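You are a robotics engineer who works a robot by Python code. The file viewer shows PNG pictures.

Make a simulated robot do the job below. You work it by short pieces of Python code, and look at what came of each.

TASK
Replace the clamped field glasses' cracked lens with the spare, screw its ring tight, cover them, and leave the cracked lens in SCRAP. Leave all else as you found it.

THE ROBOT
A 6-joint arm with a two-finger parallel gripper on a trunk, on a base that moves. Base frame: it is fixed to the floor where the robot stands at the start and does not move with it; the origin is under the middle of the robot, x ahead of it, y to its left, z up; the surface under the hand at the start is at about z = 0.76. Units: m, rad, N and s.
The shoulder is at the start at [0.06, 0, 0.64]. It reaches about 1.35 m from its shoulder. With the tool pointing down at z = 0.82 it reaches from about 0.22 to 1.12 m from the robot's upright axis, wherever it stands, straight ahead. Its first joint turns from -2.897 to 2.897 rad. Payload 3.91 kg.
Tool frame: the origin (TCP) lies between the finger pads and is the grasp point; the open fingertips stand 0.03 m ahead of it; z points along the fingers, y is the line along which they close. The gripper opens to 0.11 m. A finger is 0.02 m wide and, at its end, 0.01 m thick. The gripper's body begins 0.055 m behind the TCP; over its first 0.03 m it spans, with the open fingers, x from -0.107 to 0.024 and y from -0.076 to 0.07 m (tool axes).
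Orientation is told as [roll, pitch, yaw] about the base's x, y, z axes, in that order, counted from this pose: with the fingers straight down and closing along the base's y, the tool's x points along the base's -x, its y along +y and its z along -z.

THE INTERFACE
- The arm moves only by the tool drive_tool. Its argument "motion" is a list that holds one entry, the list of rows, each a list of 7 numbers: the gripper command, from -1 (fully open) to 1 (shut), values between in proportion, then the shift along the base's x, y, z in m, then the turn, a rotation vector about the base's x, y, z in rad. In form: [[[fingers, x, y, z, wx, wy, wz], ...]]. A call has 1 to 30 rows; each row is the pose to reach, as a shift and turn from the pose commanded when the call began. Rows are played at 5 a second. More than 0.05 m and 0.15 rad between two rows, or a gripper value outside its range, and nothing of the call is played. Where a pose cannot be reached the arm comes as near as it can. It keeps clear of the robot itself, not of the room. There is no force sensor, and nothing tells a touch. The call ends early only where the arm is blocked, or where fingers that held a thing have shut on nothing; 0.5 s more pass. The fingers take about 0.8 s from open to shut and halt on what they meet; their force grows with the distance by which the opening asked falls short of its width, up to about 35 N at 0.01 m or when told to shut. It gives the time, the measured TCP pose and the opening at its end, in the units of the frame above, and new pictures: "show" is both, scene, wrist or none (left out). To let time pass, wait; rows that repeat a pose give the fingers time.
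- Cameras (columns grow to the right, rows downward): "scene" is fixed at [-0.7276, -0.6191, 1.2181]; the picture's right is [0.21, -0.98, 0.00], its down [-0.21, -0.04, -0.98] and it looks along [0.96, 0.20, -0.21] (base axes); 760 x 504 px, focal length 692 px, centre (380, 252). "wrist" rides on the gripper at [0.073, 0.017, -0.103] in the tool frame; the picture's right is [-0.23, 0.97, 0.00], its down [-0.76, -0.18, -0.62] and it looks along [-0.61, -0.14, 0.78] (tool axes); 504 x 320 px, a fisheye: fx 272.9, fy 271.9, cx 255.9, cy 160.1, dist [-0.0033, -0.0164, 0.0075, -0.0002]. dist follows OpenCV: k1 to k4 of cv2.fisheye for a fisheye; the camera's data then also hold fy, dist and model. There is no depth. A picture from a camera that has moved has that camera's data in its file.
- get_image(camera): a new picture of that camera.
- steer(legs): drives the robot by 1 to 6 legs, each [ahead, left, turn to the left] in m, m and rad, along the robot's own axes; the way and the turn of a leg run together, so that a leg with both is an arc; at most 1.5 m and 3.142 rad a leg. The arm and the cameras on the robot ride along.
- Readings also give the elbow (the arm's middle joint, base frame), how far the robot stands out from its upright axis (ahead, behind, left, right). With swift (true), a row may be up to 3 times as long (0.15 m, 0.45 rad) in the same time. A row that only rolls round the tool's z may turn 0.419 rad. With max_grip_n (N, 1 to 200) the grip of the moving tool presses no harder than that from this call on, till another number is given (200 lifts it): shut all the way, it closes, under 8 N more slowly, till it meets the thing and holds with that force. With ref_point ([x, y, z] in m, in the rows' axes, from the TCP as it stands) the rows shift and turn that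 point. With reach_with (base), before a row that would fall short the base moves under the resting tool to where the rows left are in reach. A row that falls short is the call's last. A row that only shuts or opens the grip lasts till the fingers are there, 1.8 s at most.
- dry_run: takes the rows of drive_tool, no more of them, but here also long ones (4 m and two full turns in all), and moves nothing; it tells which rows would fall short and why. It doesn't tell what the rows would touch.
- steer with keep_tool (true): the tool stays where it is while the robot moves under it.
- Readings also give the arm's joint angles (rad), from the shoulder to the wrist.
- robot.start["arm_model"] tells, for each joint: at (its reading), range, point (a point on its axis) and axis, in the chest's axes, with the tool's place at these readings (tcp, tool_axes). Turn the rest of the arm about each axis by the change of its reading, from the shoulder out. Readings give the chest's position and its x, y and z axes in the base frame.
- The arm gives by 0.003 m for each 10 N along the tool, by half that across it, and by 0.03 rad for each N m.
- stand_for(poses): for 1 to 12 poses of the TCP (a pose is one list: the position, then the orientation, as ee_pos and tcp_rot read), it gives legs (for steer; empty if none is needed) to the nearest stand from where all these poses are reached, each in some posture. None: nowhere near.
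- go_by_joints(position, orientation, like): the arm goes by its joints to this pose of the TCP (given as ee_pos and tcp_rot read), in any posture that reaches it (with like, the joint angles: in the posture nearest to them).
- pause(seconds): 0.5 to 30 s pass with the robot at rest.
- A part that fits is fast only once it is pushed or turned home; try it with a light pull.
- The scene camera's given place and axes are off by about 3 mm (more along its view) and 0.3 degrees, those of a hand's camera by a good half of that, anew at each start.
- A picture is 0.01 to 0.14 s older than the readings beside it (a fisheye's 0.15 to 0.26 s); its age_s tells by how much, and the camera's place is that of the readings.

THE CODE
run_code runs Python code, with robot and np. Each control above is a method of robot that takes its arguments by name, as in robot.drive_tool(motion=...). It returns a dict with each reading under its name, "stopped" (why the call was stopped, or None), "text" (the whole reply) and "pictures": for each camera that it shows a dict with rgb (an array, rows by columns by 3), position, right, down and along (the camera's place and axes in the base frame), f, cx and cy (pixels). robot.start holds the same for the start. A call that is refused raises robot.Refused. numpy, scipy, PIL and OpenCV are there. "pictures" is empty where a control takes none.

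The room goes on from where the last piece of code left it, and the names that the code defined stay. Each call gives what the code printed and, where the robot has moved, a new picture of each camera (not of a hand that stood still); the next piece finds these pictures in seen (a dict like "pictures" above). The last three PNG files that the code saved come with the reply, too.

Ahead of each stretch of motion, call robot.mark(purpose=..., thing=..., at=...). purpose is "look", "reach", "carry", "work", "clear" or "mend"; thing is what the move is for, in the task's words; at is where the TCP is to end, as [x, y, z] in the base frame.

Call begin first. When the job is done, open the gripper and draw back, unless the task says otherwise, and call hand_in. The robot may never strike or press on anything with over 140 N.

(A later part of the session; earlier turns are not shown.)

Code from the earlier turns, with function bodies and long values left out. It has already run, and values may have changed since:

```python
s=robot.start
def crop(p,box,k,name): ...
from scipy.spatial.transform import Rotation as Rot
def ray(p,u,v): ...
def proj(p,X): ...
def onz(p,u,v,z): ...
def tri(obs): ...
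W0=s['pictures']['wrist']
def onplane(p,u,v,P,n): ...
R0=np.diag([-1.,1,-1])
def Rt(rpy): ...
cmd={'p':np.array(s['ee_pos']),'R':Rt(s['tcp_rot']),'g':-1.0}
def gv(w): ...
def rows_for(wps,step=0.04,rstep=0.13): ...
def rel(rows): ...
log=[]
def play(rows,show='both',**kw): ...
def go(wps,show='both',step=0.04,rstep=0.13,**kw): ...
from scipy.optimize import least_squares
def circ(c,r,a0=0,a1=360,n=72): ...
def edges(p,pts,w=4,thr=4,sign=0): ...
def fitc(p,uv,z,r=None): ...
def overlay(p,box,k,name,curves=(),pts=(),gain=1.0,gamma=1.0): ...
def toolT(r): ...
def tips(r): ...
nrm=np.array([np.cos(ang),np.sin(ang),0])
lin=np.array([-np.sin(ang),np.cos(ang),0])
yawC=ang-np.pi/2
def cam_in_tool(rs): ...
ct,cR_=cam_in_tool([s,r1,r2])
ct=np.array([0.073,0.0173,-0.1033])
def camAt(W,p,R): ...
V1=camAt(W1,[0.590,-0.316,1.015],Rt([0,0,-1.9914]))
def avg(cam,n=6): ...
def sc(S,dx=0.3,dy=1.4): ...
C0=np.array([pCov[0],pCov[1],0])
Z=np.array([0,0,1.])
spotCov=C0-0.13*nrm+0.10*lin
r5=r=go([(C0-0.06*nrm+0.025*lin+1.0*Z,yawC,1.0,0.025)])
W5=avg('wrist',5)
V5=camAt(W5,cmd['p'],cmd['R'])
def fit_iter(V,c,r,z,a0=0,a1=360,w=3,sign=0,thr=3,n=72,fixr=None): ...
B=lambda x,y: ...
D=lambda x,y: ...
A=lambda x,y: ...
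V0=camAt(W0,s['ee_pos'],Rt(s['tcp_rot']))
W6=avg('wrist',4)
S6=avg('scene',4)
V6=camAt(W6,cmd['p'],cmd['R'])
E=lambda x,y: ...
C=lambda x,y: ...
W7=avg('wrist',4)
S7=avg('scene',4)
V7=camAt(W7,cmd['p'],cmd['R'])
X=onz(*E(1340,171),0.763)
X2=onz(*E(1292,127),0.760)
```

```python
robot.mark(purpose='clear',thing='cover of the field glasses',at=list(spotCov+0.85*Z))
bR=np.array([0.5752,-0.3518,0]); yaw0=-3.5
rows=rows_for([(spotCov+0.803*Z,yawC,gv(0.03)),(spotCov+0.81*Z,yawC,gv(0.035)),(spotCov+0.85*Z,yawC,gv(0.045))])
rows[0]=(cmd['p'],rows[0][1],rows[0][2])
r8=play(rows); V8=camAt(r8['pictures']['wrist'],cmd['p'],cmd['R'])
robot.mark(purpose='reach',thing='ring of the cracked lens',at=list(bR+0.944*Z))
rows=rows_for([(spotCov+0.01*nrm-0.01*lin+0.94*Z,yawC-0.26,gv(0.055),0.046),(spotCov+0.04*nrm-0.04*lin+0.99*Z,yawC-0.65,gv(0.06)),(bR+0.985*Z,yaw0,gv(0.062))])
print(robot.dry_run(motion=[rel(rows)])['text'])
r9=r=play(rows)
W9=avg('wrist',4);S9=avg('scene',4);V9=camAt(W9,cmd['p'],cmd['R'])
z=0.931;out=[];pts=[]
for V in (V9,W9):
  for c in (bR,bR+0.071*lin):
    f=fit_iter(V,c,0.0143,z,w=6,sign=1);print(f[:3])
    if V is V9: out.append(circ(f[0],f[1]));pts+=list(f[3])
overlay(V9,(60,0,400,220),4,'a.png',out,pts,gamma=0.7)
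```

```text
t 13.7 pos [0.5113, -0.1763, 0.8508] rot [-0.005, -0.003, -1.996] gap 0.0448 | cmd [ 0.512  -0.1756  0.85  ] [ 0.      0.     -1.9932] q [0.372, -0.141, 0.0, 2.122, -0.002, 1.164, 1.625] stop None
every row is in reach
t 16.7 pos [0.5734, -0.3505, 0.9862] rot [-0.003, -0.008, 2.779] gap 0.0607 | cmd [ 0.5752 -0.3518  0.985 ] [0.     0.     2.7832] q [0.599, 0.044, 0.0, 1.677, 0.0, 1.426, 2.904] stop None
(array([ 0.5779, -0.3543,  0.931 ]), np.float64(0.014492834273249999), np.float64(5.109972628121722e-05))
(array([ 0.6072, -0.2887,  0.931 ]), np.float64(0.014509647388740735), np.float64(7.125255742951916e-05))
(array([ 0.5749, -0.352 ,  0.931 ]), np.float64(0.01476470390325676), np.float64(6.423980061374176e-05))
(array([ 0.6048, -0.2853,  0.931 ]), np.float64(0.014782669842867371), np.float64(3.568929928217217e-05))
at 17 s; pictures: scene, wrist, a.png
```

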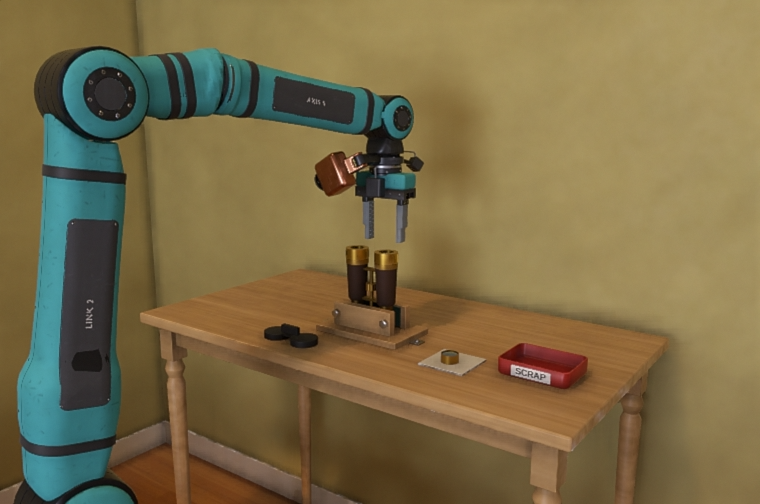

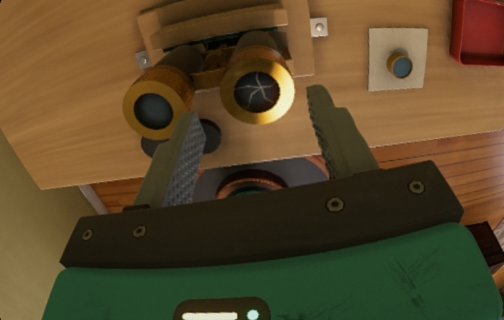

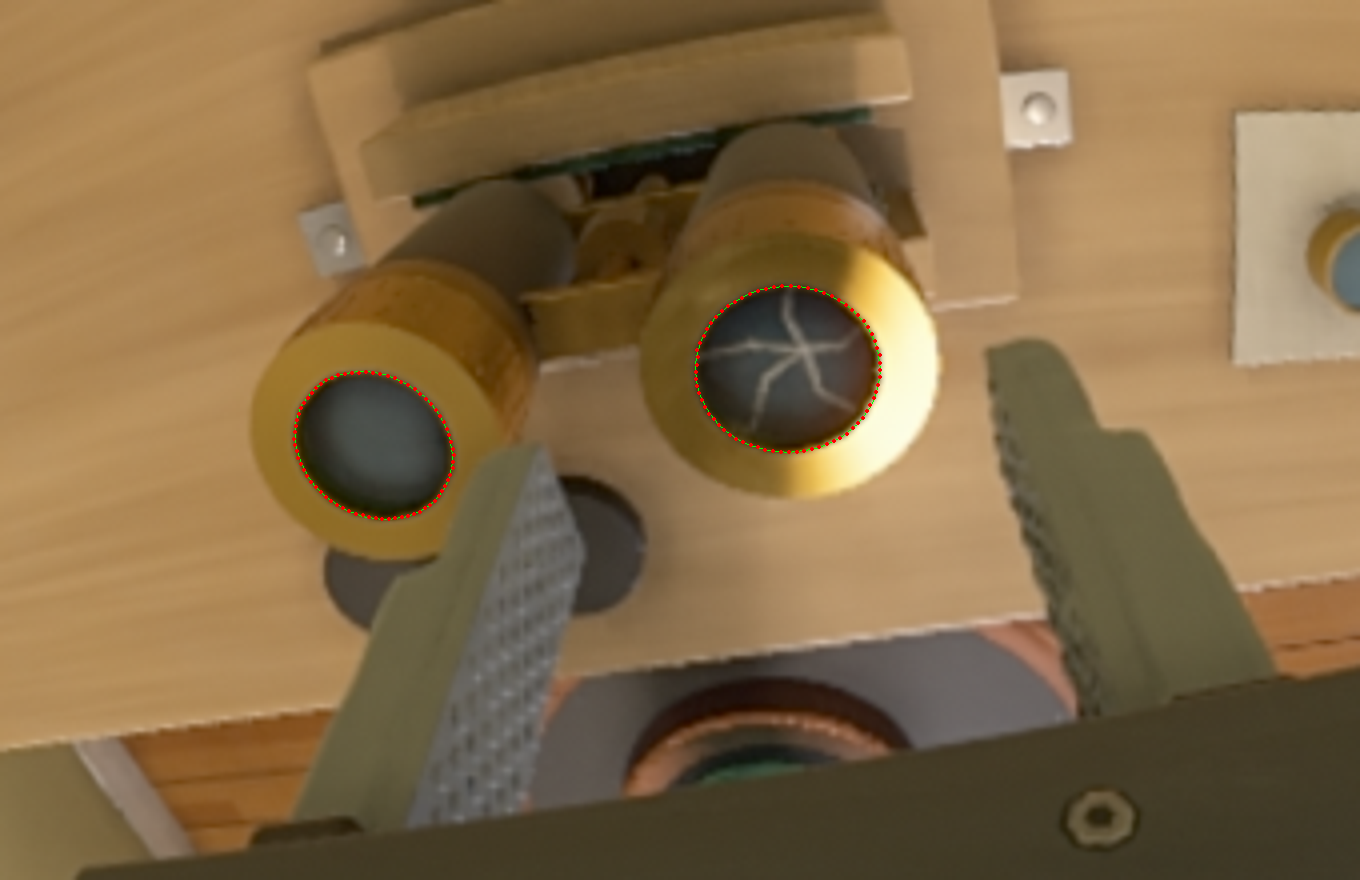

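```python
views=[]
def addview(W,p,R,rd,circles):
    views.append(dict(W=W,p=np.array(p),R=R,rd=rd,c=circles))
def inner(V,c,z=0.931,r=0.0143): return fit_iter(V,c,r,z,w=6,sign=1)[3][::3]
addview(W5,C0-0.06*nrm+0.025*lin+1.0*Z,Rt([0,0,yawC]),r5,{'R':inner(V5,[0.5758,-0.3497]),'L':inner(V5,[0.6047,-0.285])})
addview(W9,cmd['p'],cmd['R'],r9,{'R':inner(V9,[0.5779,-0.3543]),'L':inner(V9,[0.6072,-0.2887])})
ct0=ct.copy();cR0=cR_.copy()
def camX(W,p,R,dt,dr):
    M=R.as_matrix()@R0; A_=M@Rot.from_rotvec(dr).as_matrix()@cR0; d=dict(W); d.update(position=np.array(p)+M@(ct0+dt),right=A_[:,0],down=A_[:,1],along=A_[:,2]); return d
def rays(p,uv): return np.array([ray(p,u,v)[1] for u,v in uv])
I0=dict(W0);I0.update(position=np.zeros(3),right=np.eye(3)[0],down=np.eye(3)[1],along=np.eye(3)[2])
fobs=np.array([[350,243],[397,340],[1122,82],[1128,197]])/4+[70,60]
def resid(x):
    dt,dr,cen,a,sp,z,rad,fw,fz,fg=x[:3],x[3:6],x[6:8],x[8],x[9],x[10],x[11],x[12],x[13],x[14]
    o=[dt/0.0018,dr/0.003,[(z-0.931)/0.0015,(fw-0.009)/0.001,(fz-0.03)/0.0005,fg/0.001]]
    u=np.array([np.sin(a),np.cos(a)])*sp/2
    T=camX(W0,[0,0,0],Rt([0,0,0]),dt,dr)
    g=0.055+fg
    o.append(((proj(T,np.array([[fw,-g,fz],[-fw,-g,fz],[fw,g,fz],[-fw,g,fz]])@R0)-fobs)/0.8).ravel())
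    for i,v in enumerate(views):
        e=x[15+6*i:21+6*i]; o+= [e[:3]/0.0006,e[3:]/0.003]
        V=camX(v['W'],v['p']+e[:3],Rot.from_rotvec(e[3:])*v['R'],dt,dr); M=np.array([V['right'],V['down'],V['along']])
        for k,uv in v['c'].items():
            if 'ray'+k not in v: v['ray'+k]=rays(I0,uv)
            d=v['ray'+k]@M; X=V['position']+d*((z-V['position'][2])/d[:,2])[:,None]
            c=cen+u if k=='L' else cen-u
            o.append((np.linalg.norm(X[:,:2]-c,axis=1)-rad)/0.0003)
    return np.concatenate(o)
def BA():
    x0=np.r_[np.zeros(6),0.589,-0.32,0.422,0.072,0.931,0.0145,0.009,0.03,0,np.zeros(6*len(views))]
    o=least_squares(resid,x0,x_scale=0.001);x=o.x; sd=np.sqrt(np.diag(np.linalg.inv(o.jac.T@o.jac)))
    print('mount',x[:6],'\ncen',x[6:8],sd[6:8],'ang',np.degrees(x[8]),'sp,z,rad',x[9:12],sd[9:12],'fing',x[12:15]);print(x[15:].reshape(-1,6),o.cost)
    u=np.array([np.sin(x[8]),np.cos(x[8])])*x[9]/2;print('R',x[6:8]-u,'L',x[6:8]+u);return x
xb=BA()
```

```text
mount [-0.0021  0.0006  0.0002 -0.0018 -0.0029 -0.0002] 
cen [ 0.5898 -0.3213] [0.0006 0.0005] ang 24.04050129869948 sp,z,rad [0.0717 0.9305 0.0145] [0.0005 0.0009 0.0001] fing [0.0091 0.0299 0.0007]
[[-0.0001 -0.0002  0.0006 -0.0019  0.0004 -0.0016]
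 [ 0.0001  0.0002 -0.0005 -0.0007  0.0006  0.0013]] 7.66555155709702
R [ 0.5752 -0.3541] L [ 0.6044 -0.2886]
at 17 s; pictures: none, as the robot has not moved
```

```python
def cam(W,p=None,R=None): return camX(W,cmd['p'] if p is None else p,cmd['R'] if R is None else R,xb[:3],xb[3:6])
bR=np.array([0.5751,-0.3542,0]);bL=np.array([0.6044,-0.2886,0])
robot.mark(purpose='reach',thing='ring of the cracked lens',at=list(bR+0.944*Z))
r10=r=go([(bR+0.968*Z,yaw0,gv(0.062),0.02),(bR+0.944*Z,yaw0,gv(0.062),0.012)])
W10=avg('wrist',4);S10=avg('scene',4);V10=cam(W10)
f=fit_iter(V10,bR,0.0145,0.9305,w=6,sign=1);print(f[:3])
overlay(V10,(100,40,400,220),4,'a.png',[circ(f[0],f[1]),circ(bR+0.9305*Z,0.0233)],f[3],gamma=0.7)
overlay(sc(S10),(335,215,420,285),14,'b.png',gamma=0.7)
```

```text
t 17.8 pos [0.5721, -0.3531, 0.9451] rot [-0.003, -0.008, 2.781] gap 0.0607 | cmd [ 0.5751 -0.3542  0.944 ] [0.     0.     2.7832] q [0.604, 0.051, 0.0, 1.744, 0.0, 1.351, 2.896] stop None
(array([ 0.5774, -0.3545,  0.9305]), np.float64(0.014207443508890092), np.float64(4.970319916628406e-05))
at 18 s; pictures: scene, wrist, a.png, b.png
```

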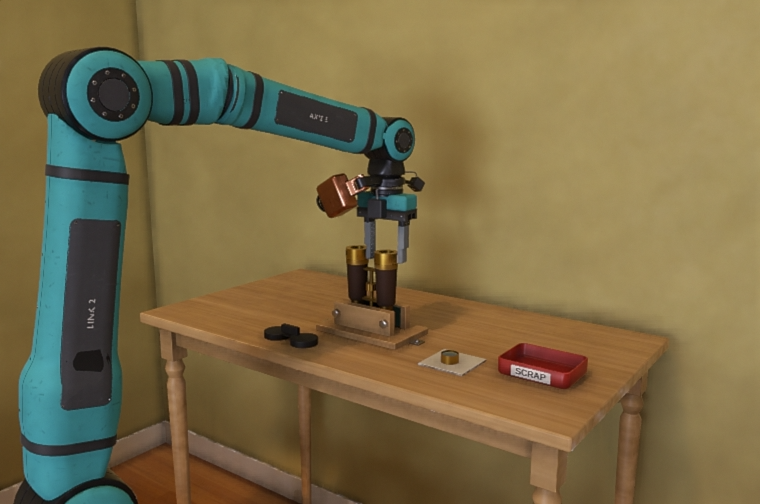

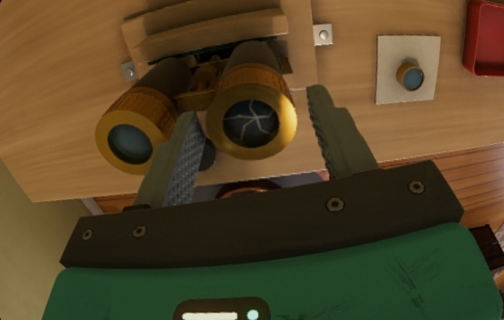

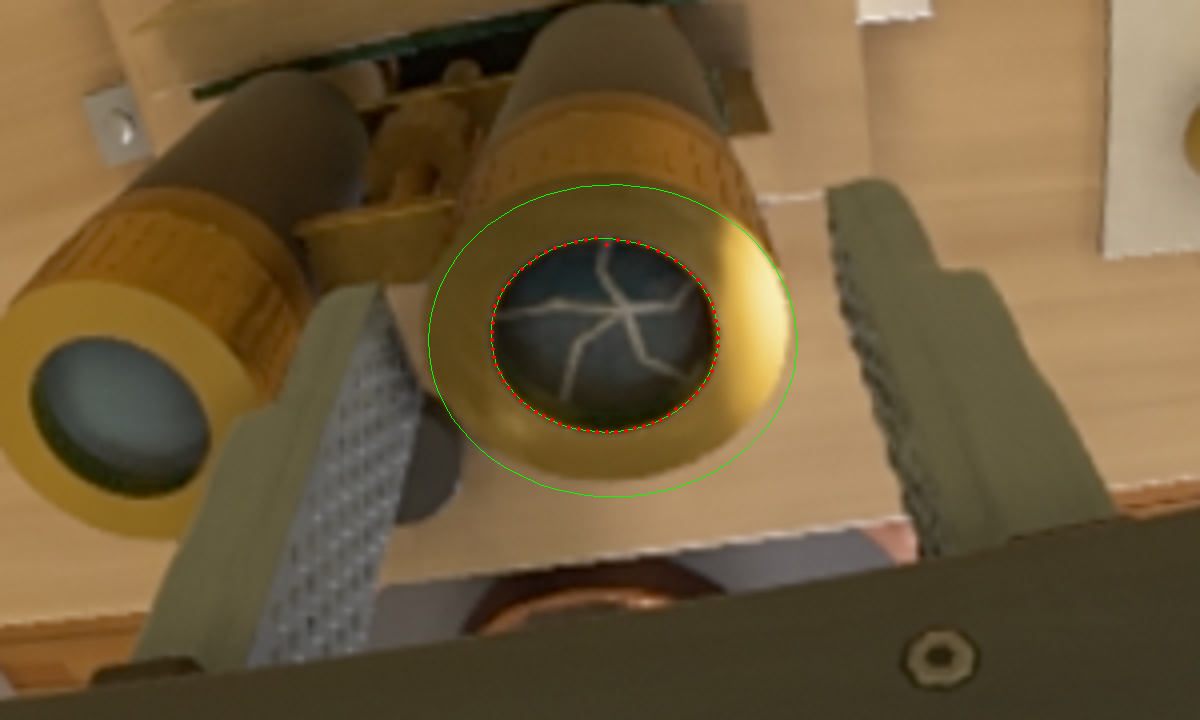

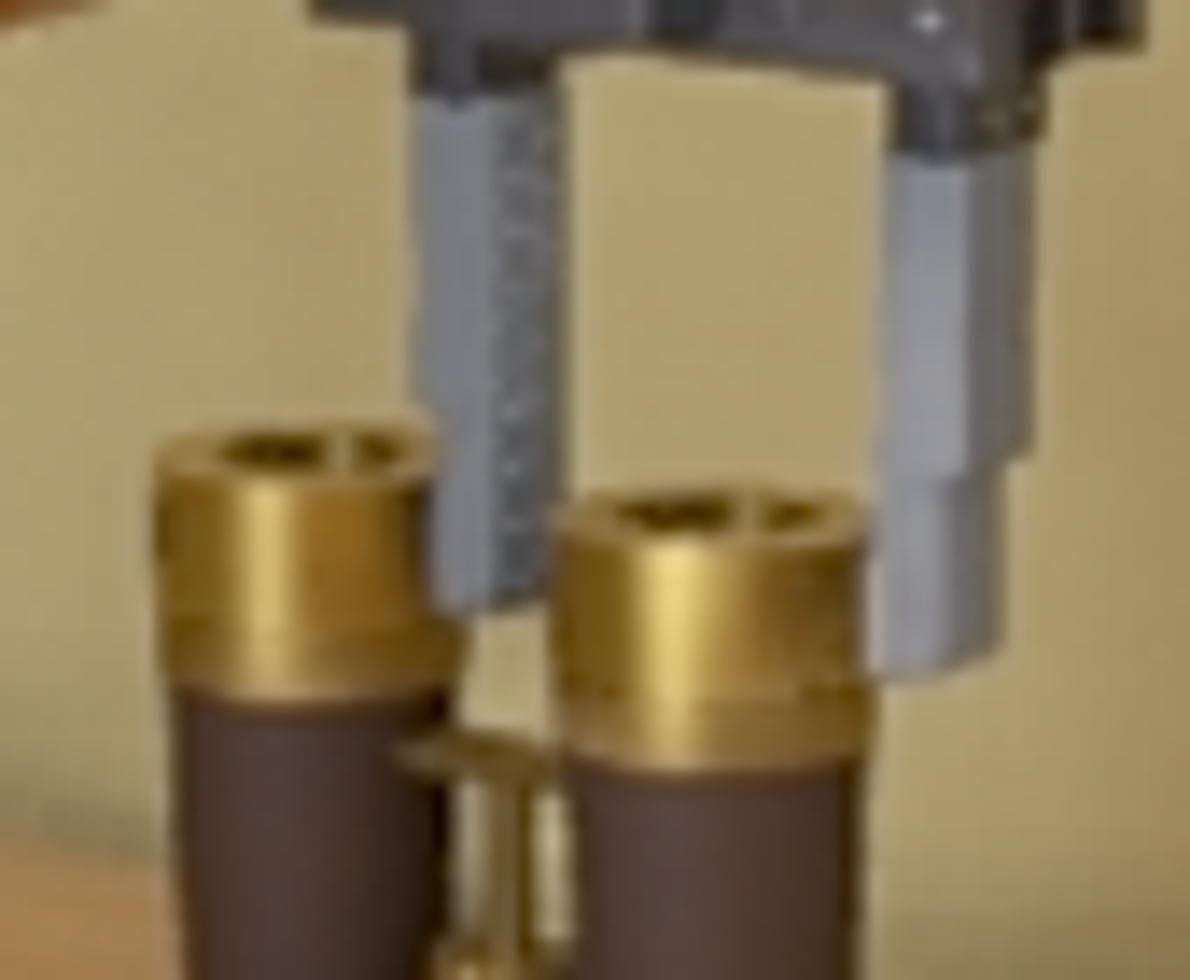

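```python
addview(W10,cmd['p'],cmd['R'],r10,{'R':inner(V10,[0.5774,-0.3545]),'L':inner(V10,[0.6066,-0.289])})
xb=BA()
for v in views:
    V=cam(v['W'],v['p'],v['R'])
    a=fitc(V,v['c']['R'],xb[10])[0];b=fitc(V,v['c']['L'],xb[10])[0];print(a,b,np.linalg.norm((a-b)[:2]),np.array(v['rd']['ee_pos'])-v['p'])
am=s['arm_model']
def fk(r):
    q=np.array(r['joint angles']);T=np.eye(4)
    for i in range(7):
        ax=np.array(am['axis'][i]);
        if not ax.any(): continue
        Rm=Rot.from_rotvec(ax/np.linalg.norm(ax)*(q[i]-am['at'][i])).as_matrix();P=np.array(am['point'][i]);M=np.eye(4);M[:3,:3]=Rm;M[:3,3]=P-Rm@P;T=T@M
    Cx=np.array(s['chest axes']).T
    p=np.array(s['chest position'])+Cx@(T[:3,:3]@am['tcp']+T[:3,3]);Rm=Cx@T[:3,:3]@np.array(am['tool_axes']).T
    return p,Rot.from_matrix(Rm@R0)
for r in [s]+log:
    p,R=fk(r);print(p-np.array(r['ee_pos']),p,R.as_euler('xyz'),r['tcp_rot'],r['chest position'],r['chest axes'][2],r['robot x, y, heading'])
```

```text
mount [-0.0015  0.001  -0.0011 -0.0006 -0.0023 -0.0004] 
cen [ 0.5905 -0.3212] [0.0005 0.0004] ang 24.00197348111841 sp,z,rad [0.0722 0.9298 0.0146] [0.0005 0.0009 0.0001] fing [0.0091 0.03   0.0012]
[[ 0.0001  0.0001  0.0002 -0.0009  0.0005 -0.0008]
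 [ 0.0005  0.0002 -0.0012 -0.0017  0.0005  0.0015]
 [-0.0006 -0.0003  0.0012  0.0016 -0.     -0.0004]] 14.074971927760874
R [ 0.5758 -0.3542] L [ 0.6051 -0.2883]
[ 0.5759 -0.3539  0.0146] [ 0.6051 -0.2881  0.0146] 0.07199530691877538 [-0.0006  0.0013  0.0008]
[ 0.5748 -0.3541  0.0147] [ 0.6045 -0.2875  0.0147] 0.07291634731150362 [-0.0018  0.0013  0.0012]
[ 0.577  -0.3543  0.0144] [ 0.606  -0.2892  0.0144] 0.07129285935067516 [-0.003   0.0011  0.0011]
[-0.004   0.0005  0.002 ] [0.6191 0.0699 1.0777] [ 0.0006 -0.0034  0.    ] [0.001, 0.002, 0.002] [0.0616, 0.0004, 0.6383] [0.0028, 0.0002, 1.0] [0.0028, -0.0011, 0.0]
[-0.0031  0.0011  0.0024] [ 0.5862 -0.3139  1.0185] [-0.0005  0.0002 -1.99  ] [-0.002, -0.001, -1.989] [0.0624, -0.0006, 0.6388] [0.0028, -0.0011, 1.0] [0.0028, -0.0011, 0.0]
[-0.0029  0.0009  0.0008] [ 0.5839 -0.3192  0.9693] [-0.0033  0.0025 -1.9974] [-0.006, 0.001, -1.997] [0.0625, -0.0007, 0.6388] [0.0029, -0.0012, 1.0] [0.0028, -0.0011, 0.0]
[-0.0016  0.0021  0.0007] [ 0.5856 -0.3183  0.9693] [ 0.0009 -0.0049 -1.9981] [-0.002, -0.006, -1.997] [0.0624, -0.0008, 0.6388] [0.0028, -0.0014, 1.0] [0.0028, -0.0011, 0.0]
[-0.0036  0.0013  0.0019] [ 0.5845 -0.3176  1.0036] [-0.0001 -0.0049 -1.9984] [-0.004, -0.006, -1.997] [0.0625, -0.0007, 0.6388] [0.0029, -0.0012, 1.0] [0.0028, -0.0011, 0.0]
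[-0.0036  0.0007  0.0014] [ 0.5409 -0.2707  1.0022] [ 0.     -0.0049 -1.9973] [-0.004, -0.006, -1.997] [0.0622, -0.0005, 0.6388] [0.0025, -0.0009, 1.0] [0.0028, -0.0011, 0.0]
[-0.0018 -0.0002  0.0013] [ 0.5088 -0.1733  0.8113] [ 0.0007 -0.0043 -1.9987] [-0.002, -0.006, -1.997] [0.062, -0.0002, 0.6388] [0.0023, -0.0005, 1.0] [0.0028, -0.0011, 0.0]
[-0.0018  0.0006  0.0003] [ 0.5074 -0.1738  0.8048] [-0.0024 -0.0018 -1.9971] [-0.004, -0.004, -1.997] [0.062, -0.0002, 0.6389] [0.0021, -0.0005, 1.0] [0.0028, -0.0011, 0.0]
[-0.0026  0.001   0.0007] [ 0.5087 -0.1753  0.8515] [-0.0034 -0.0019 -1.9962] [-0.005, -0.003, -1.996] [0.062, -0.0002, 0.6388] [0.0022, -0.0005, 1.0] [0.0028, -0.0011, 0.0]
[-0.0023  0.0016  0.0017] [ 0.5711 -0.3489  0.9879] [-0.0014 -0.0054  2.7802] [-0.003, -0.008, 2.779] [0.0624, -0.0007, 0.6388] [0.0028, -0.0012, 1.0] [0.0028, -0.0011, 0.0]
[-0.0026  0.0016  0.0019] [ 0.5695 -0.3515  0.947 ] [-0.0012 -0.0044  2.7832] [-0.003, -0.008, 2.781] [0.0625, -0.0008, 0.6388] [0.0029, -0.0014, 1.0] [0.0028, -0.0011, 0.0]
at 18 s; pictures: none, as the robot has not moved
```

```python
bR=np.array([0.5763,-0.3541,0])
r11=r=go([(bR+0.944*Z,yaw0,gv(0.052)),(bR+0.944*Z,yaw0,1.0)])
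W11=avg('wrist',4);V11=cam(W11);S11=avg('scene',4)
f=fit_iter(V11,bR,0.0145,0.93,w=6,sign=1);print(f[:3])
robot.mark(purpose='work',thing='ring of the cracked lens',at=list(bR+0.946*Z))
r12=r=go([(bR+0.944*Z,yaw0+0.15,1.0),(bR+0.9445*Z,yaw0+1.6,1.0),(bR+0.945*Z,yaw0+np.pi,1.0)],rstep=0.3)
W12=avg('wrist',4);V12=cam(W12);S12=avg('scene',4)
f=fit_iter(V12,bR,0.0145,0.931,w=6,sign=1);print(f[:3])
f2=fit_iter(V12,bL,0.0145,0.93,w=6,sign=1);print(f2[:3])
overlay(V11,(100,40,420,220),4,'a.png',gamma=0.7)
overlay(V12,(100,40,420,220),4,'c.png',[circ(f[0],f[1]),circ(f2[0],f2[1])],gamma=0.7)
overlay(sc(S12),(335,215,420,285),14,'b.png',gamma=0.7)
```

```text
t 18.9 pos [0.5723, -0.3529, 0.9456] rot [-0.003, -0.006, 2.784] gap 0.0462 | cmd [ 0.5763 -0.3541  0.944 ] [0.     0.     2.7832] q [0.604, 0.052, 0.0, 1.744, 0.002, 1.349, 2.896] stop None
(array([ 0.5767, -0.354 ,  0.93  ]), np.float64(0.014768452839276459), np.float64(4.722773595463529e-05))
t 21.9 pos [0.5723, -0.3528, 0.9459] rot [-0.003, 0.004, -0.362] gap 0.0456 | cmd [ 0.5763 -0.3541  0.945 ] [ 0.      0.     -0.3584] q [0.602, 0.051, 0.0, 1.744, -0.003, 1.347, -0.239] stop None
(array([ 0.5778, -0.3549,  0.931 ]), np.float64(0.014772128435489786), np.float64(5.454545616463951e-05))
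(array([ 0.607 , -0.2878,  0.93  ]), np.float64(0.014857449195994517), np.float64(5.9085226144828945e-05))
at 22 s; pictures: scene, wrist, a.png, c.png, b.png
```

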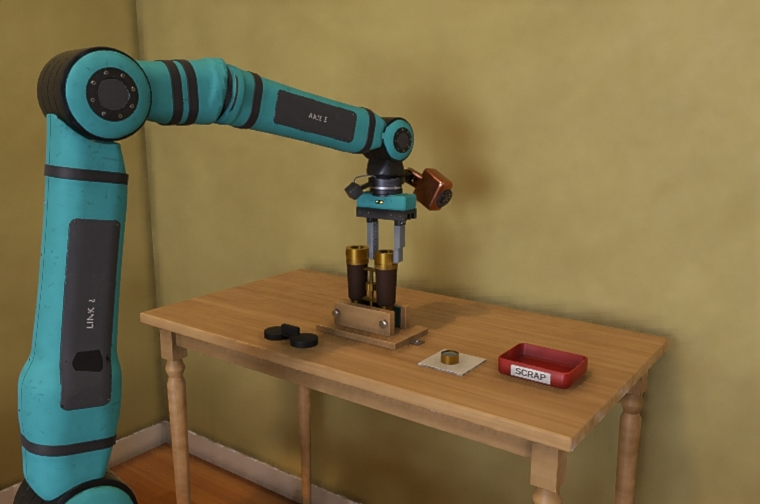

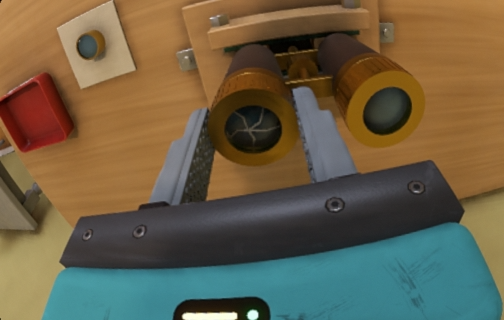

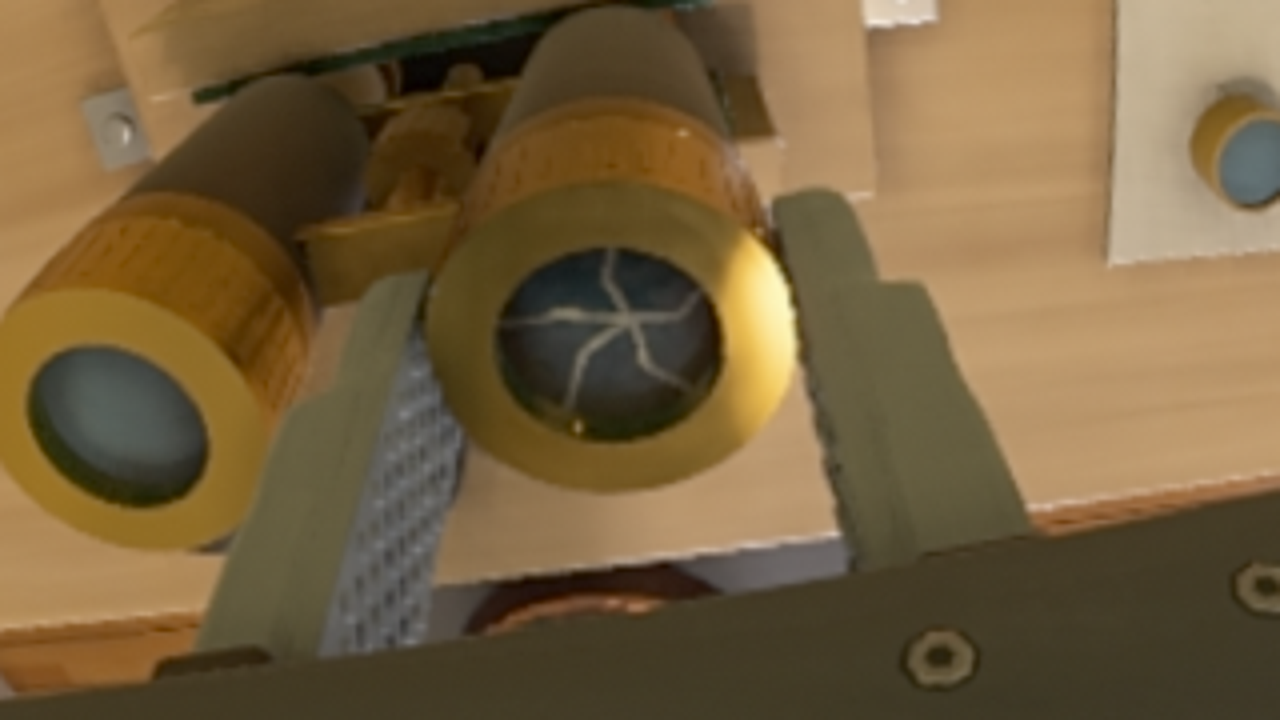

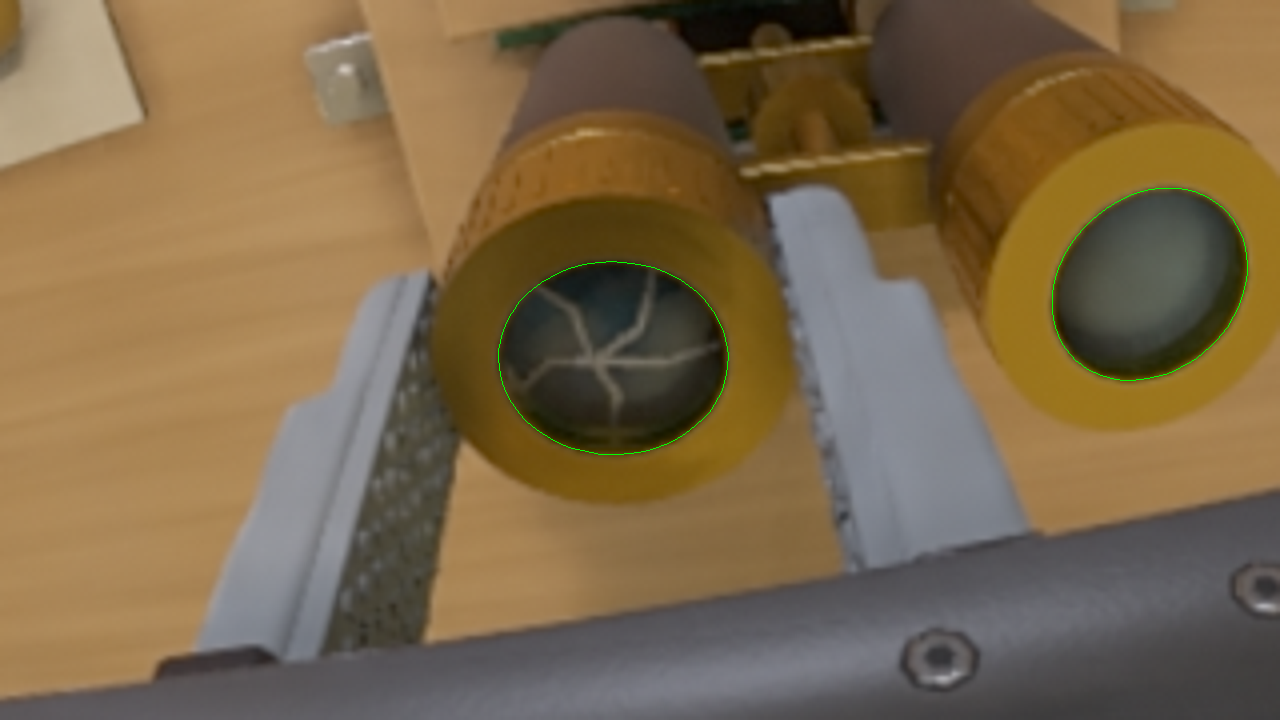

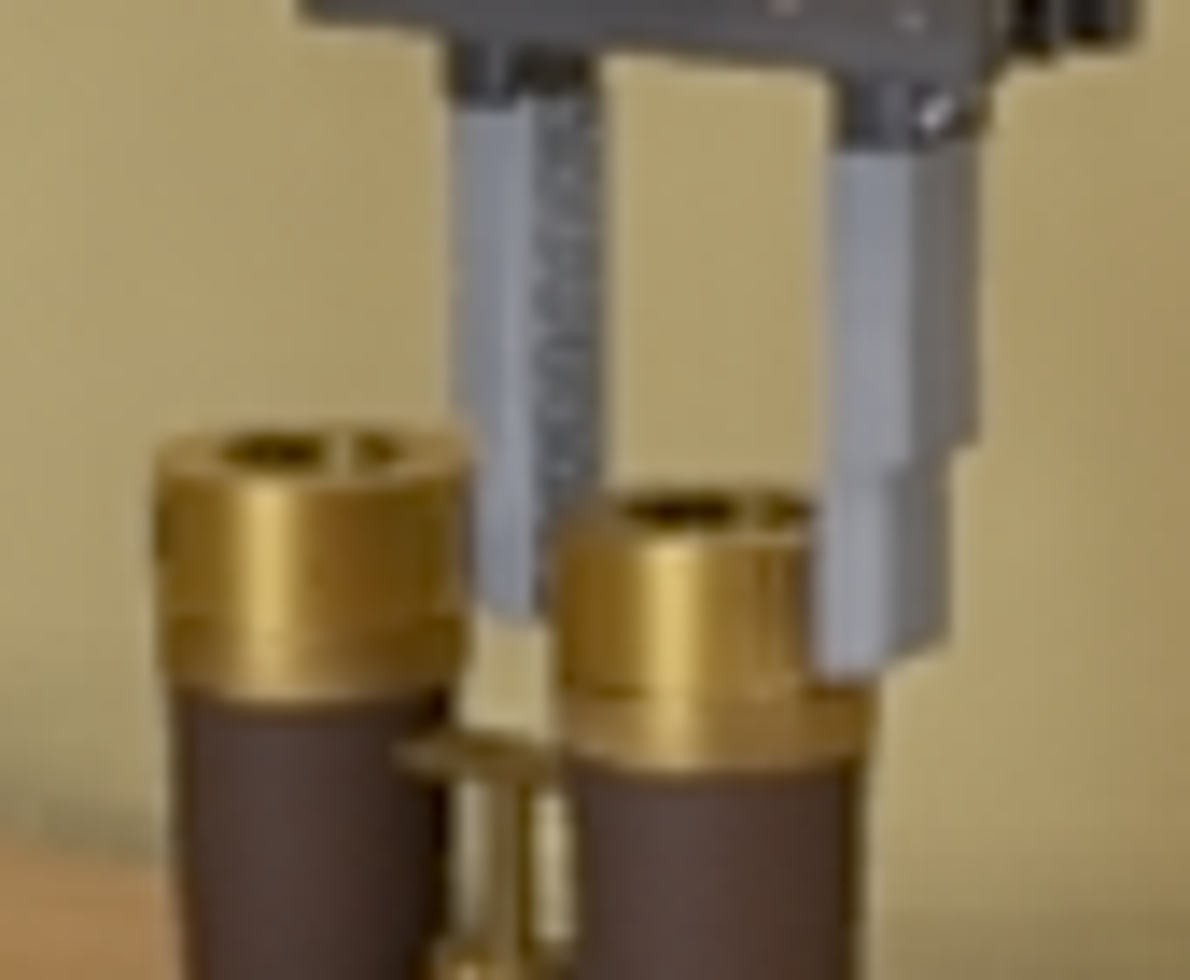

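```python
yaw1=2.33
bR=np.array([0.5767,-0.3542,0])
rows=rows_for([(bR+0.946*Z,yaw1,1.0),(bR+0.950*Z,yaw1,1.0,0.002)],rstep=0.3)
print(robot.dry_run(motion=[rel(rows)])['text'])
r13=r=play(rows)
W13=avg('wrist',4);V13=cam(W13);S13=avg('scene',4)
f=fit_iter(V13,bR,0.0147,0.936,w=6,sign=1);print(f[:3])
f2=fit_iter(V13,bL,0.0147,0.93,w=6,sign=1);print(f2[:3])
overlay(V13,(80,40,400,220),4,'c.png',[circ(f[0],f[1]),circ(f2[0],f2[1])],gamma=0.7)
overlay(sc(S13),(335,215,420,285),14,'b.png',gamma=0.7)
```

```text
every row is in reach
t 24.2 pos [0.5739, -0.3529, 0.9463] rot [-0.002, -0.001, 2.33] gap 0.0456 | cmd [ 0.5767 -0.3542  0.95  ] [0.   0.   2.33] q [0.604, 0.051, 0.0, 1.742, 0.003, 1.344, -2.934] stop None
(array([ 0.5757, -0.3528,  0.936 ]), np.float64(0.014753800905173366), np.float64(5.519397703003092e-05))
(array([ 0.6032, -0.2804,  0.93  ]), np.float64(0.01663674590778302), np.float64(0.0001606965587094833))
at 24 s; pictures: scene, wrist, c.png, b.png
```

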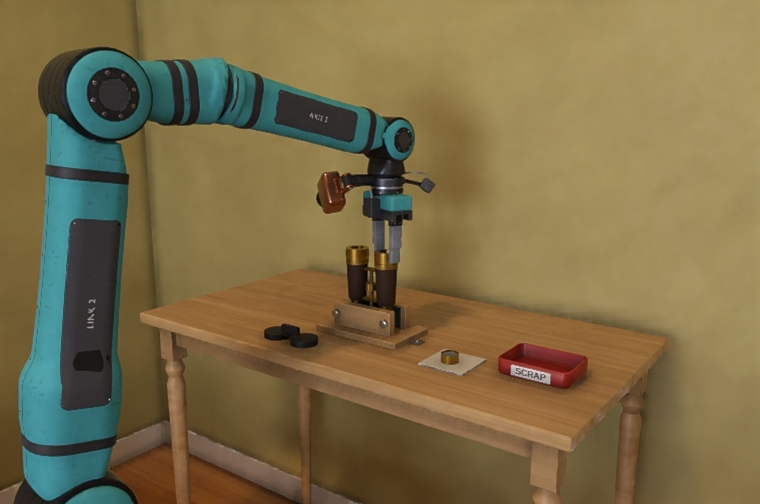

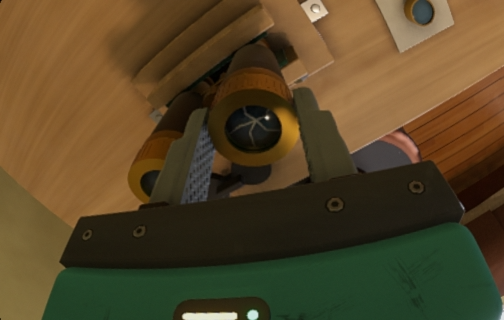

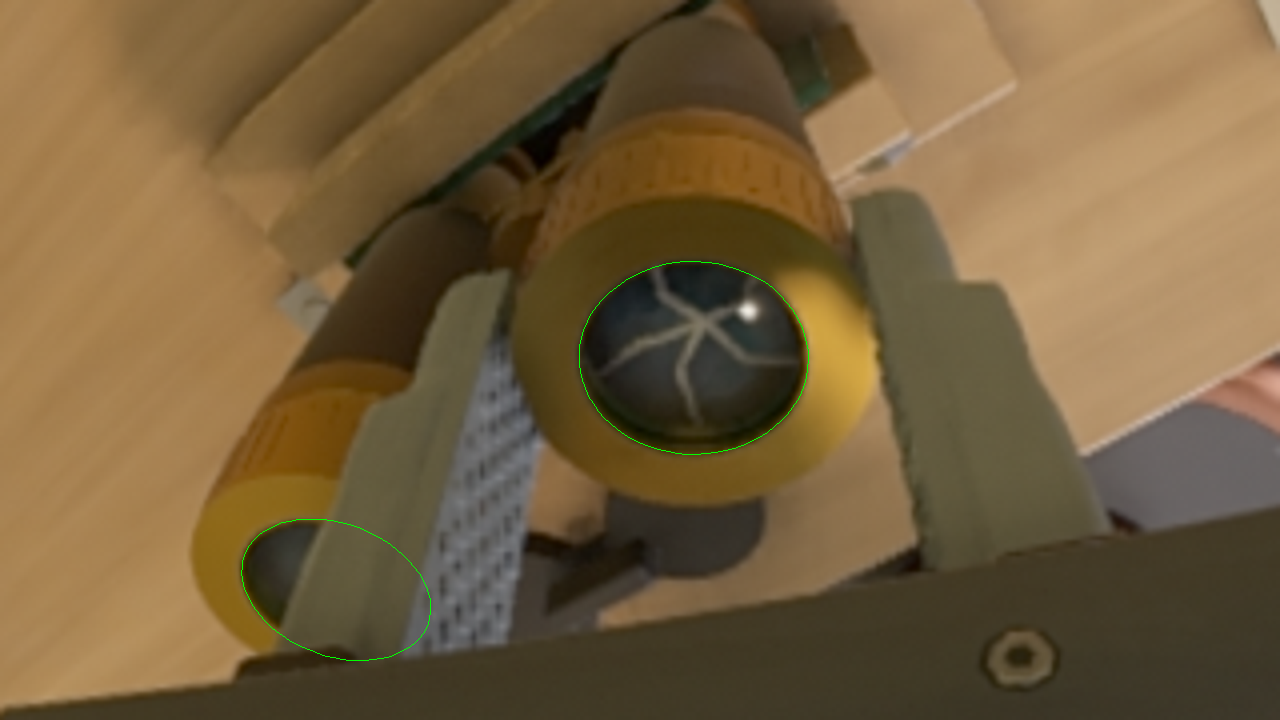

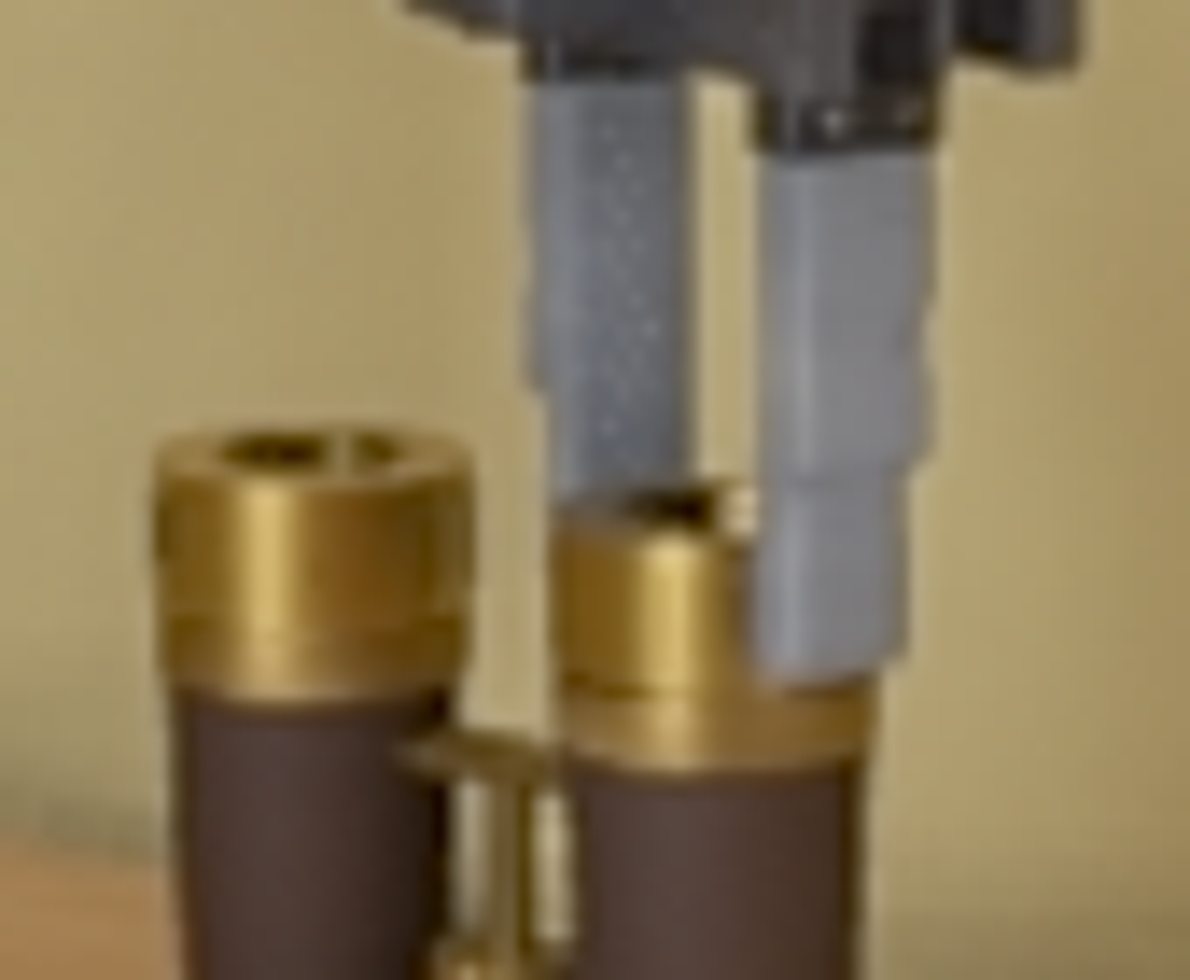

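```python
robot.mark(purpose='work',thing='ring of the cracked lens',at=list(bR+0.948*Z))
r=go([(bR+0.945*Z,yaw1,1.0),(bR+0.945*Z,yaw1,gv(0.058)),(bR+0.945*Z,yaw0,gv(0.058))],rstep=0.41,show='wrist')
V=cam(r['pictures']['wrist']);print(fit_iter(V,bR,0.0147,0.931,w=6,sign=1)[:3])
r=go([(bR+0.945*Z,yaw0,1.0)],show='none')
r14=r=go([(bR+0.9475*Z,yaw0+0.6,1.0),(bR+0.948*Z,yaw0+2.0,1.0)],rstep=0.3)
W14=avg('wrist',4);V14=cam(W14);S14=avg('scene',4)
f=fit_iter(V14,bR,0.0147,0.934,w=6,sign=1);print(f[:3])
overlay(V14,(80,0,400,220),4,'c.png',gamma=0.7)
overlay(sc(S14),(335,215,420,285),14,'b.png',gamma=0.7)
```

```text
t 25.4 pos [0.5765, -0.3533, 0.9455] rot [0.006, -0.007, 2.414] gap 0.0574 | cmd [ 0.5767 -0.3542  0.945 ] [0.     0.     2.7832] q [0.6, 0.058, 0.0, 1.737, -0.003, 1.353, -3.012] stop None
(array([ 0.5732, -0.3533,  0.931 ]), np.float64(0.014830568264860386), np.float64(6.086406114028022e-05))
t 26.3 pos [0.5759, -0.3542, 0.9451] rot [0.005, -0.001, 2.412] gap 0.0454 | cmd [ 0.5767 -0.3542  0.945 ] [0.     0.     2.7832] q [0.6, 0.056, 0.0, 1.738, -0.003, 1.349, -3.012] stop None
t 26.6 pos [0.5759, -0.3542, 0.9451] rot [0.005, -0.001, 2.412] gap 0.0454 | cmd [ 0.5767 -0.3542  0.948 ] [ 0.   0.  -1.5] q [0.6, 0.056, 0.0, 1.738, -0.003, 1.349, -3.012] stop None
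(array([ 0.5767, -0.3577,  0.934 ]), np.float64(0.014806599659592724), np.float64(5.106912147980966e-05))
at 27 s; pictures: scene, wrist, c.png, b.png
```

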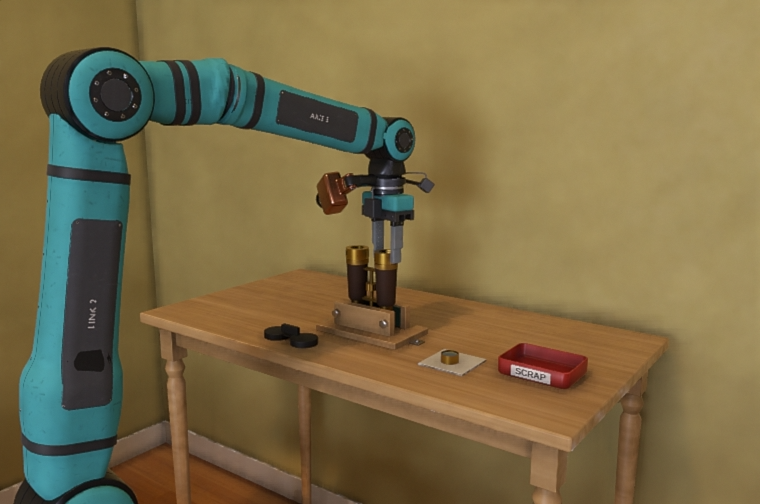

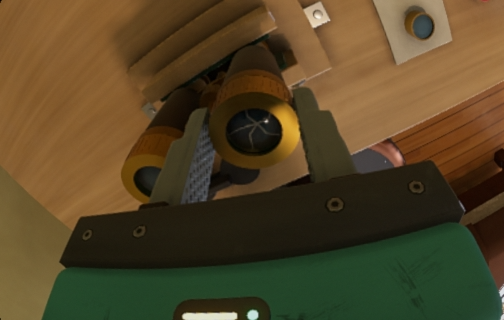

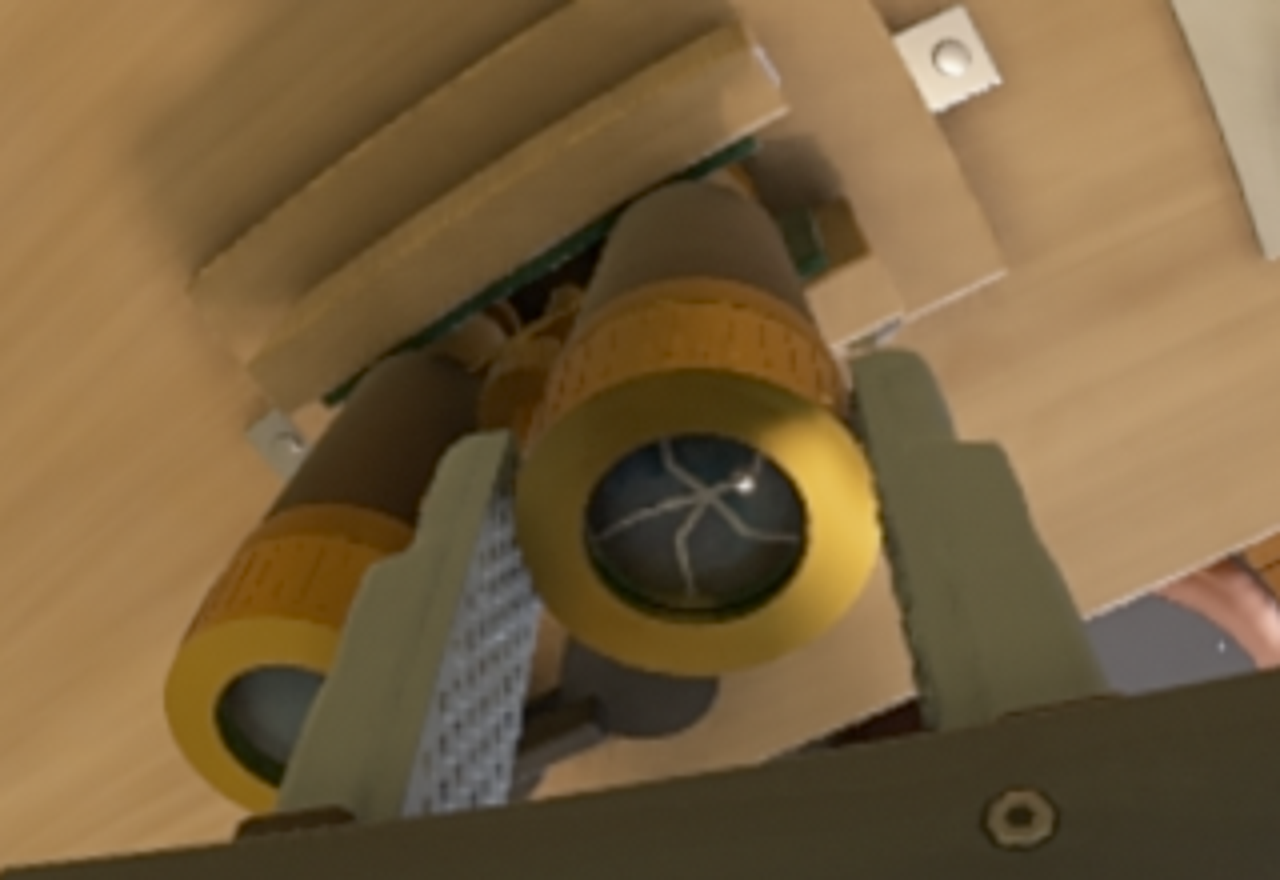

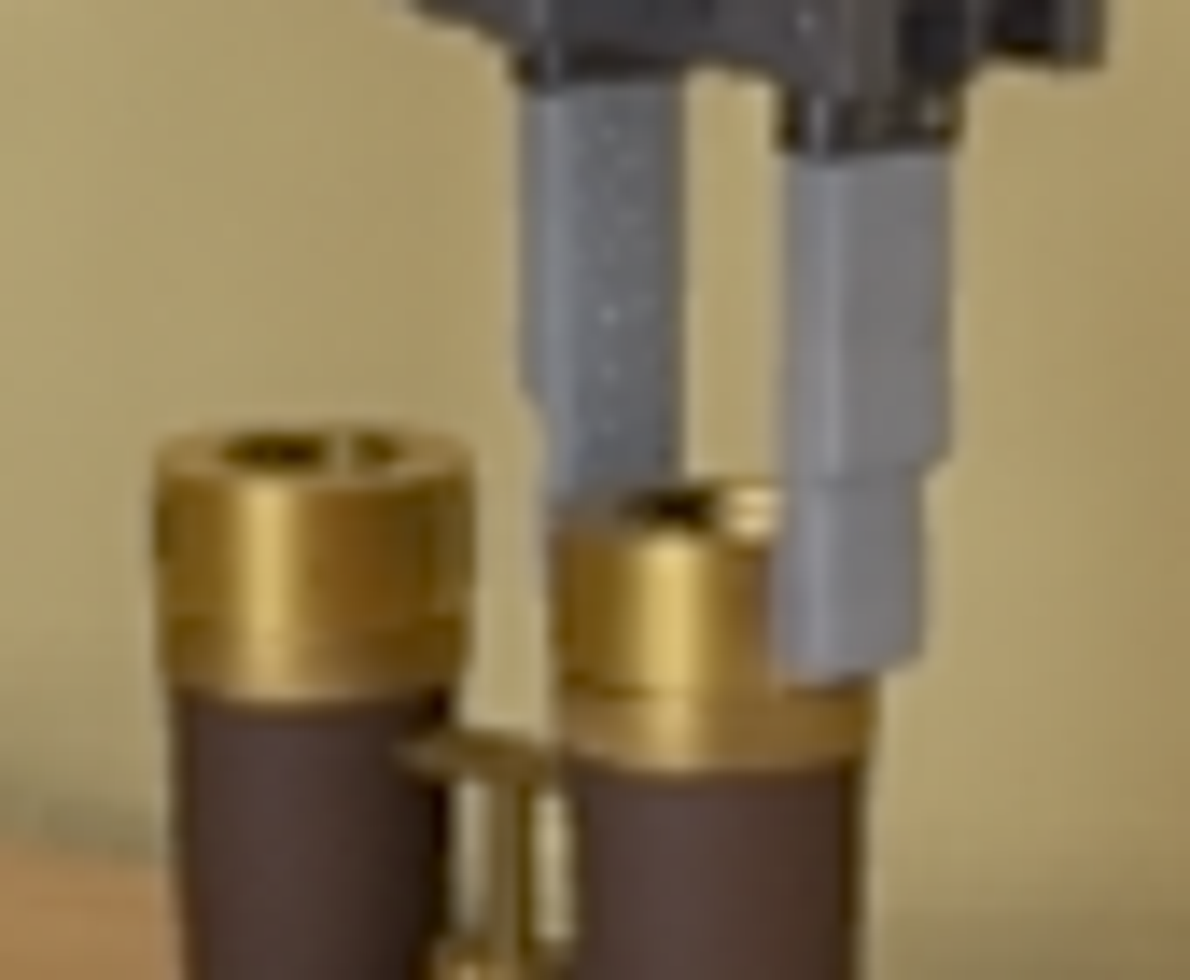

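```python
for r in log[-3:]: print(r['text'],'\n',list(r.keys()),'\n')
```

```text
time_s: 25.4
ee_pos: [0.5765, -0.3533, 0.9455]
tcp_rot: [0.006, -0.007, 2.414]
finger_gap: 0.0574
joint angles: [0.6, 0.058, 0.0, 1.737, -0.003, 1.353, -3.012]
elbow: [0.1245, -0.0474, 1.2297]
out of reach, approached as far as the arm can: row 3 (row 3: joint 6 at its end (1 is at the shoulder); short by 0.001 m and 0.14 rad)
joints allow a turn about the tool's z of: [5.934, 0.0]
robot x, y, heading: [0.0029, -0.0011, 0.0]
stands out: [0.643, 0.305, 0.305, 0.442]
chest position: [0.0625, -0.0007, 0.6388]
chest axes: [[1.0, 0.0, -0.0029], [0.0, 1.0, 0.0013], [0.0029, -0.0013, 1.0]] 
 ['stopped', 'text', 'time_s', 'ee_pos', 'tcp_rot', 'finger_gap', 'joint angles', 'elbow', 'out of reach, approached as far as the arm can', "joints allow a turn about the tool's z of", 'robot x, y, heading', 'stands out', 'chest position', 'chest axes', 'pictures'] 

time_s: 26.3
ee_pos: [0.5759, -0.3542, 0.9451]
tcp_rot: [0.005, -0.001, 2.412]
finger_gap: 0.0454
joint angles: [0.6, 0.056, 0.0, 1.738, -0.003, 1.349, -3.012]
elbow: [0.127, -0.0437, 1.2289]
joints allow a turn about the tool's z of: [5.934, 0.0]
robot x, y, heading: [0.0028, -0.0012, 0.0]
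stands out: [0.642, 0.305, 0.305, 0.442]
chest position: [0.0623, -0.001, 0.6388]
chest axes: [[1.0, -0.0002, -0.0026], [0.0002, 1.0, 0.0017], [0.0026, -0.0017, 1.0]] 
 ['stopped', 'text', 'time_s', 'ee_pos', 'tcp_rot', 'finger_gap', 'joint angles', 'elbow', "joints allow a turn about the tool's z of", 'robot x, y, heading', 'stands out', 'chest position', 'chest axes', 'pictures'] 

time_s: 26.6
ee_pos: [0.5759, -0.3542, 0.9451]
tcp_rot: [0.005, -0.001, 2.412]
finger_gap: 0.0454
joint angles: [0.6, 0.056, 0.0, 1.738, -0.003, 1.349, -3.012]
elbow: [0.127, -0.0437, 1.2289]
out of reach, approached as far as the arm can: row 1 (row 1: joint 6 at its end (1 is at the shoulder); short by 0.002 m and 0.297 rad)
joints allow a turn about the tool's z of: [5.934, 0.0]
robot x, y, heading: [0.0028, -0.0012, 0.0]
stands out: [0.642, 0.305, 0.305, 0.442]
chest position: [0.0622, -0.0011, 0.6388]
chest axes: [[1.0, -0.0002, -0.0026], [0.0002, 1.0, 0.0018], [0.0026, -0.0018, 1.0]] 
 ['stopped', 'text', 'time_s', 'ee_pos', 'tcp_rot', 'finger_gap', 'joint angles', 'elbow', 'out of reach, approached as far as the arm can', "joints allow a turn about the tool's z of", 'robot x, y, heading', 'stands out', 'chest position', 'chest axes', 'pictures']
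at 27 s; pictures: none, as the robot has not moved
```

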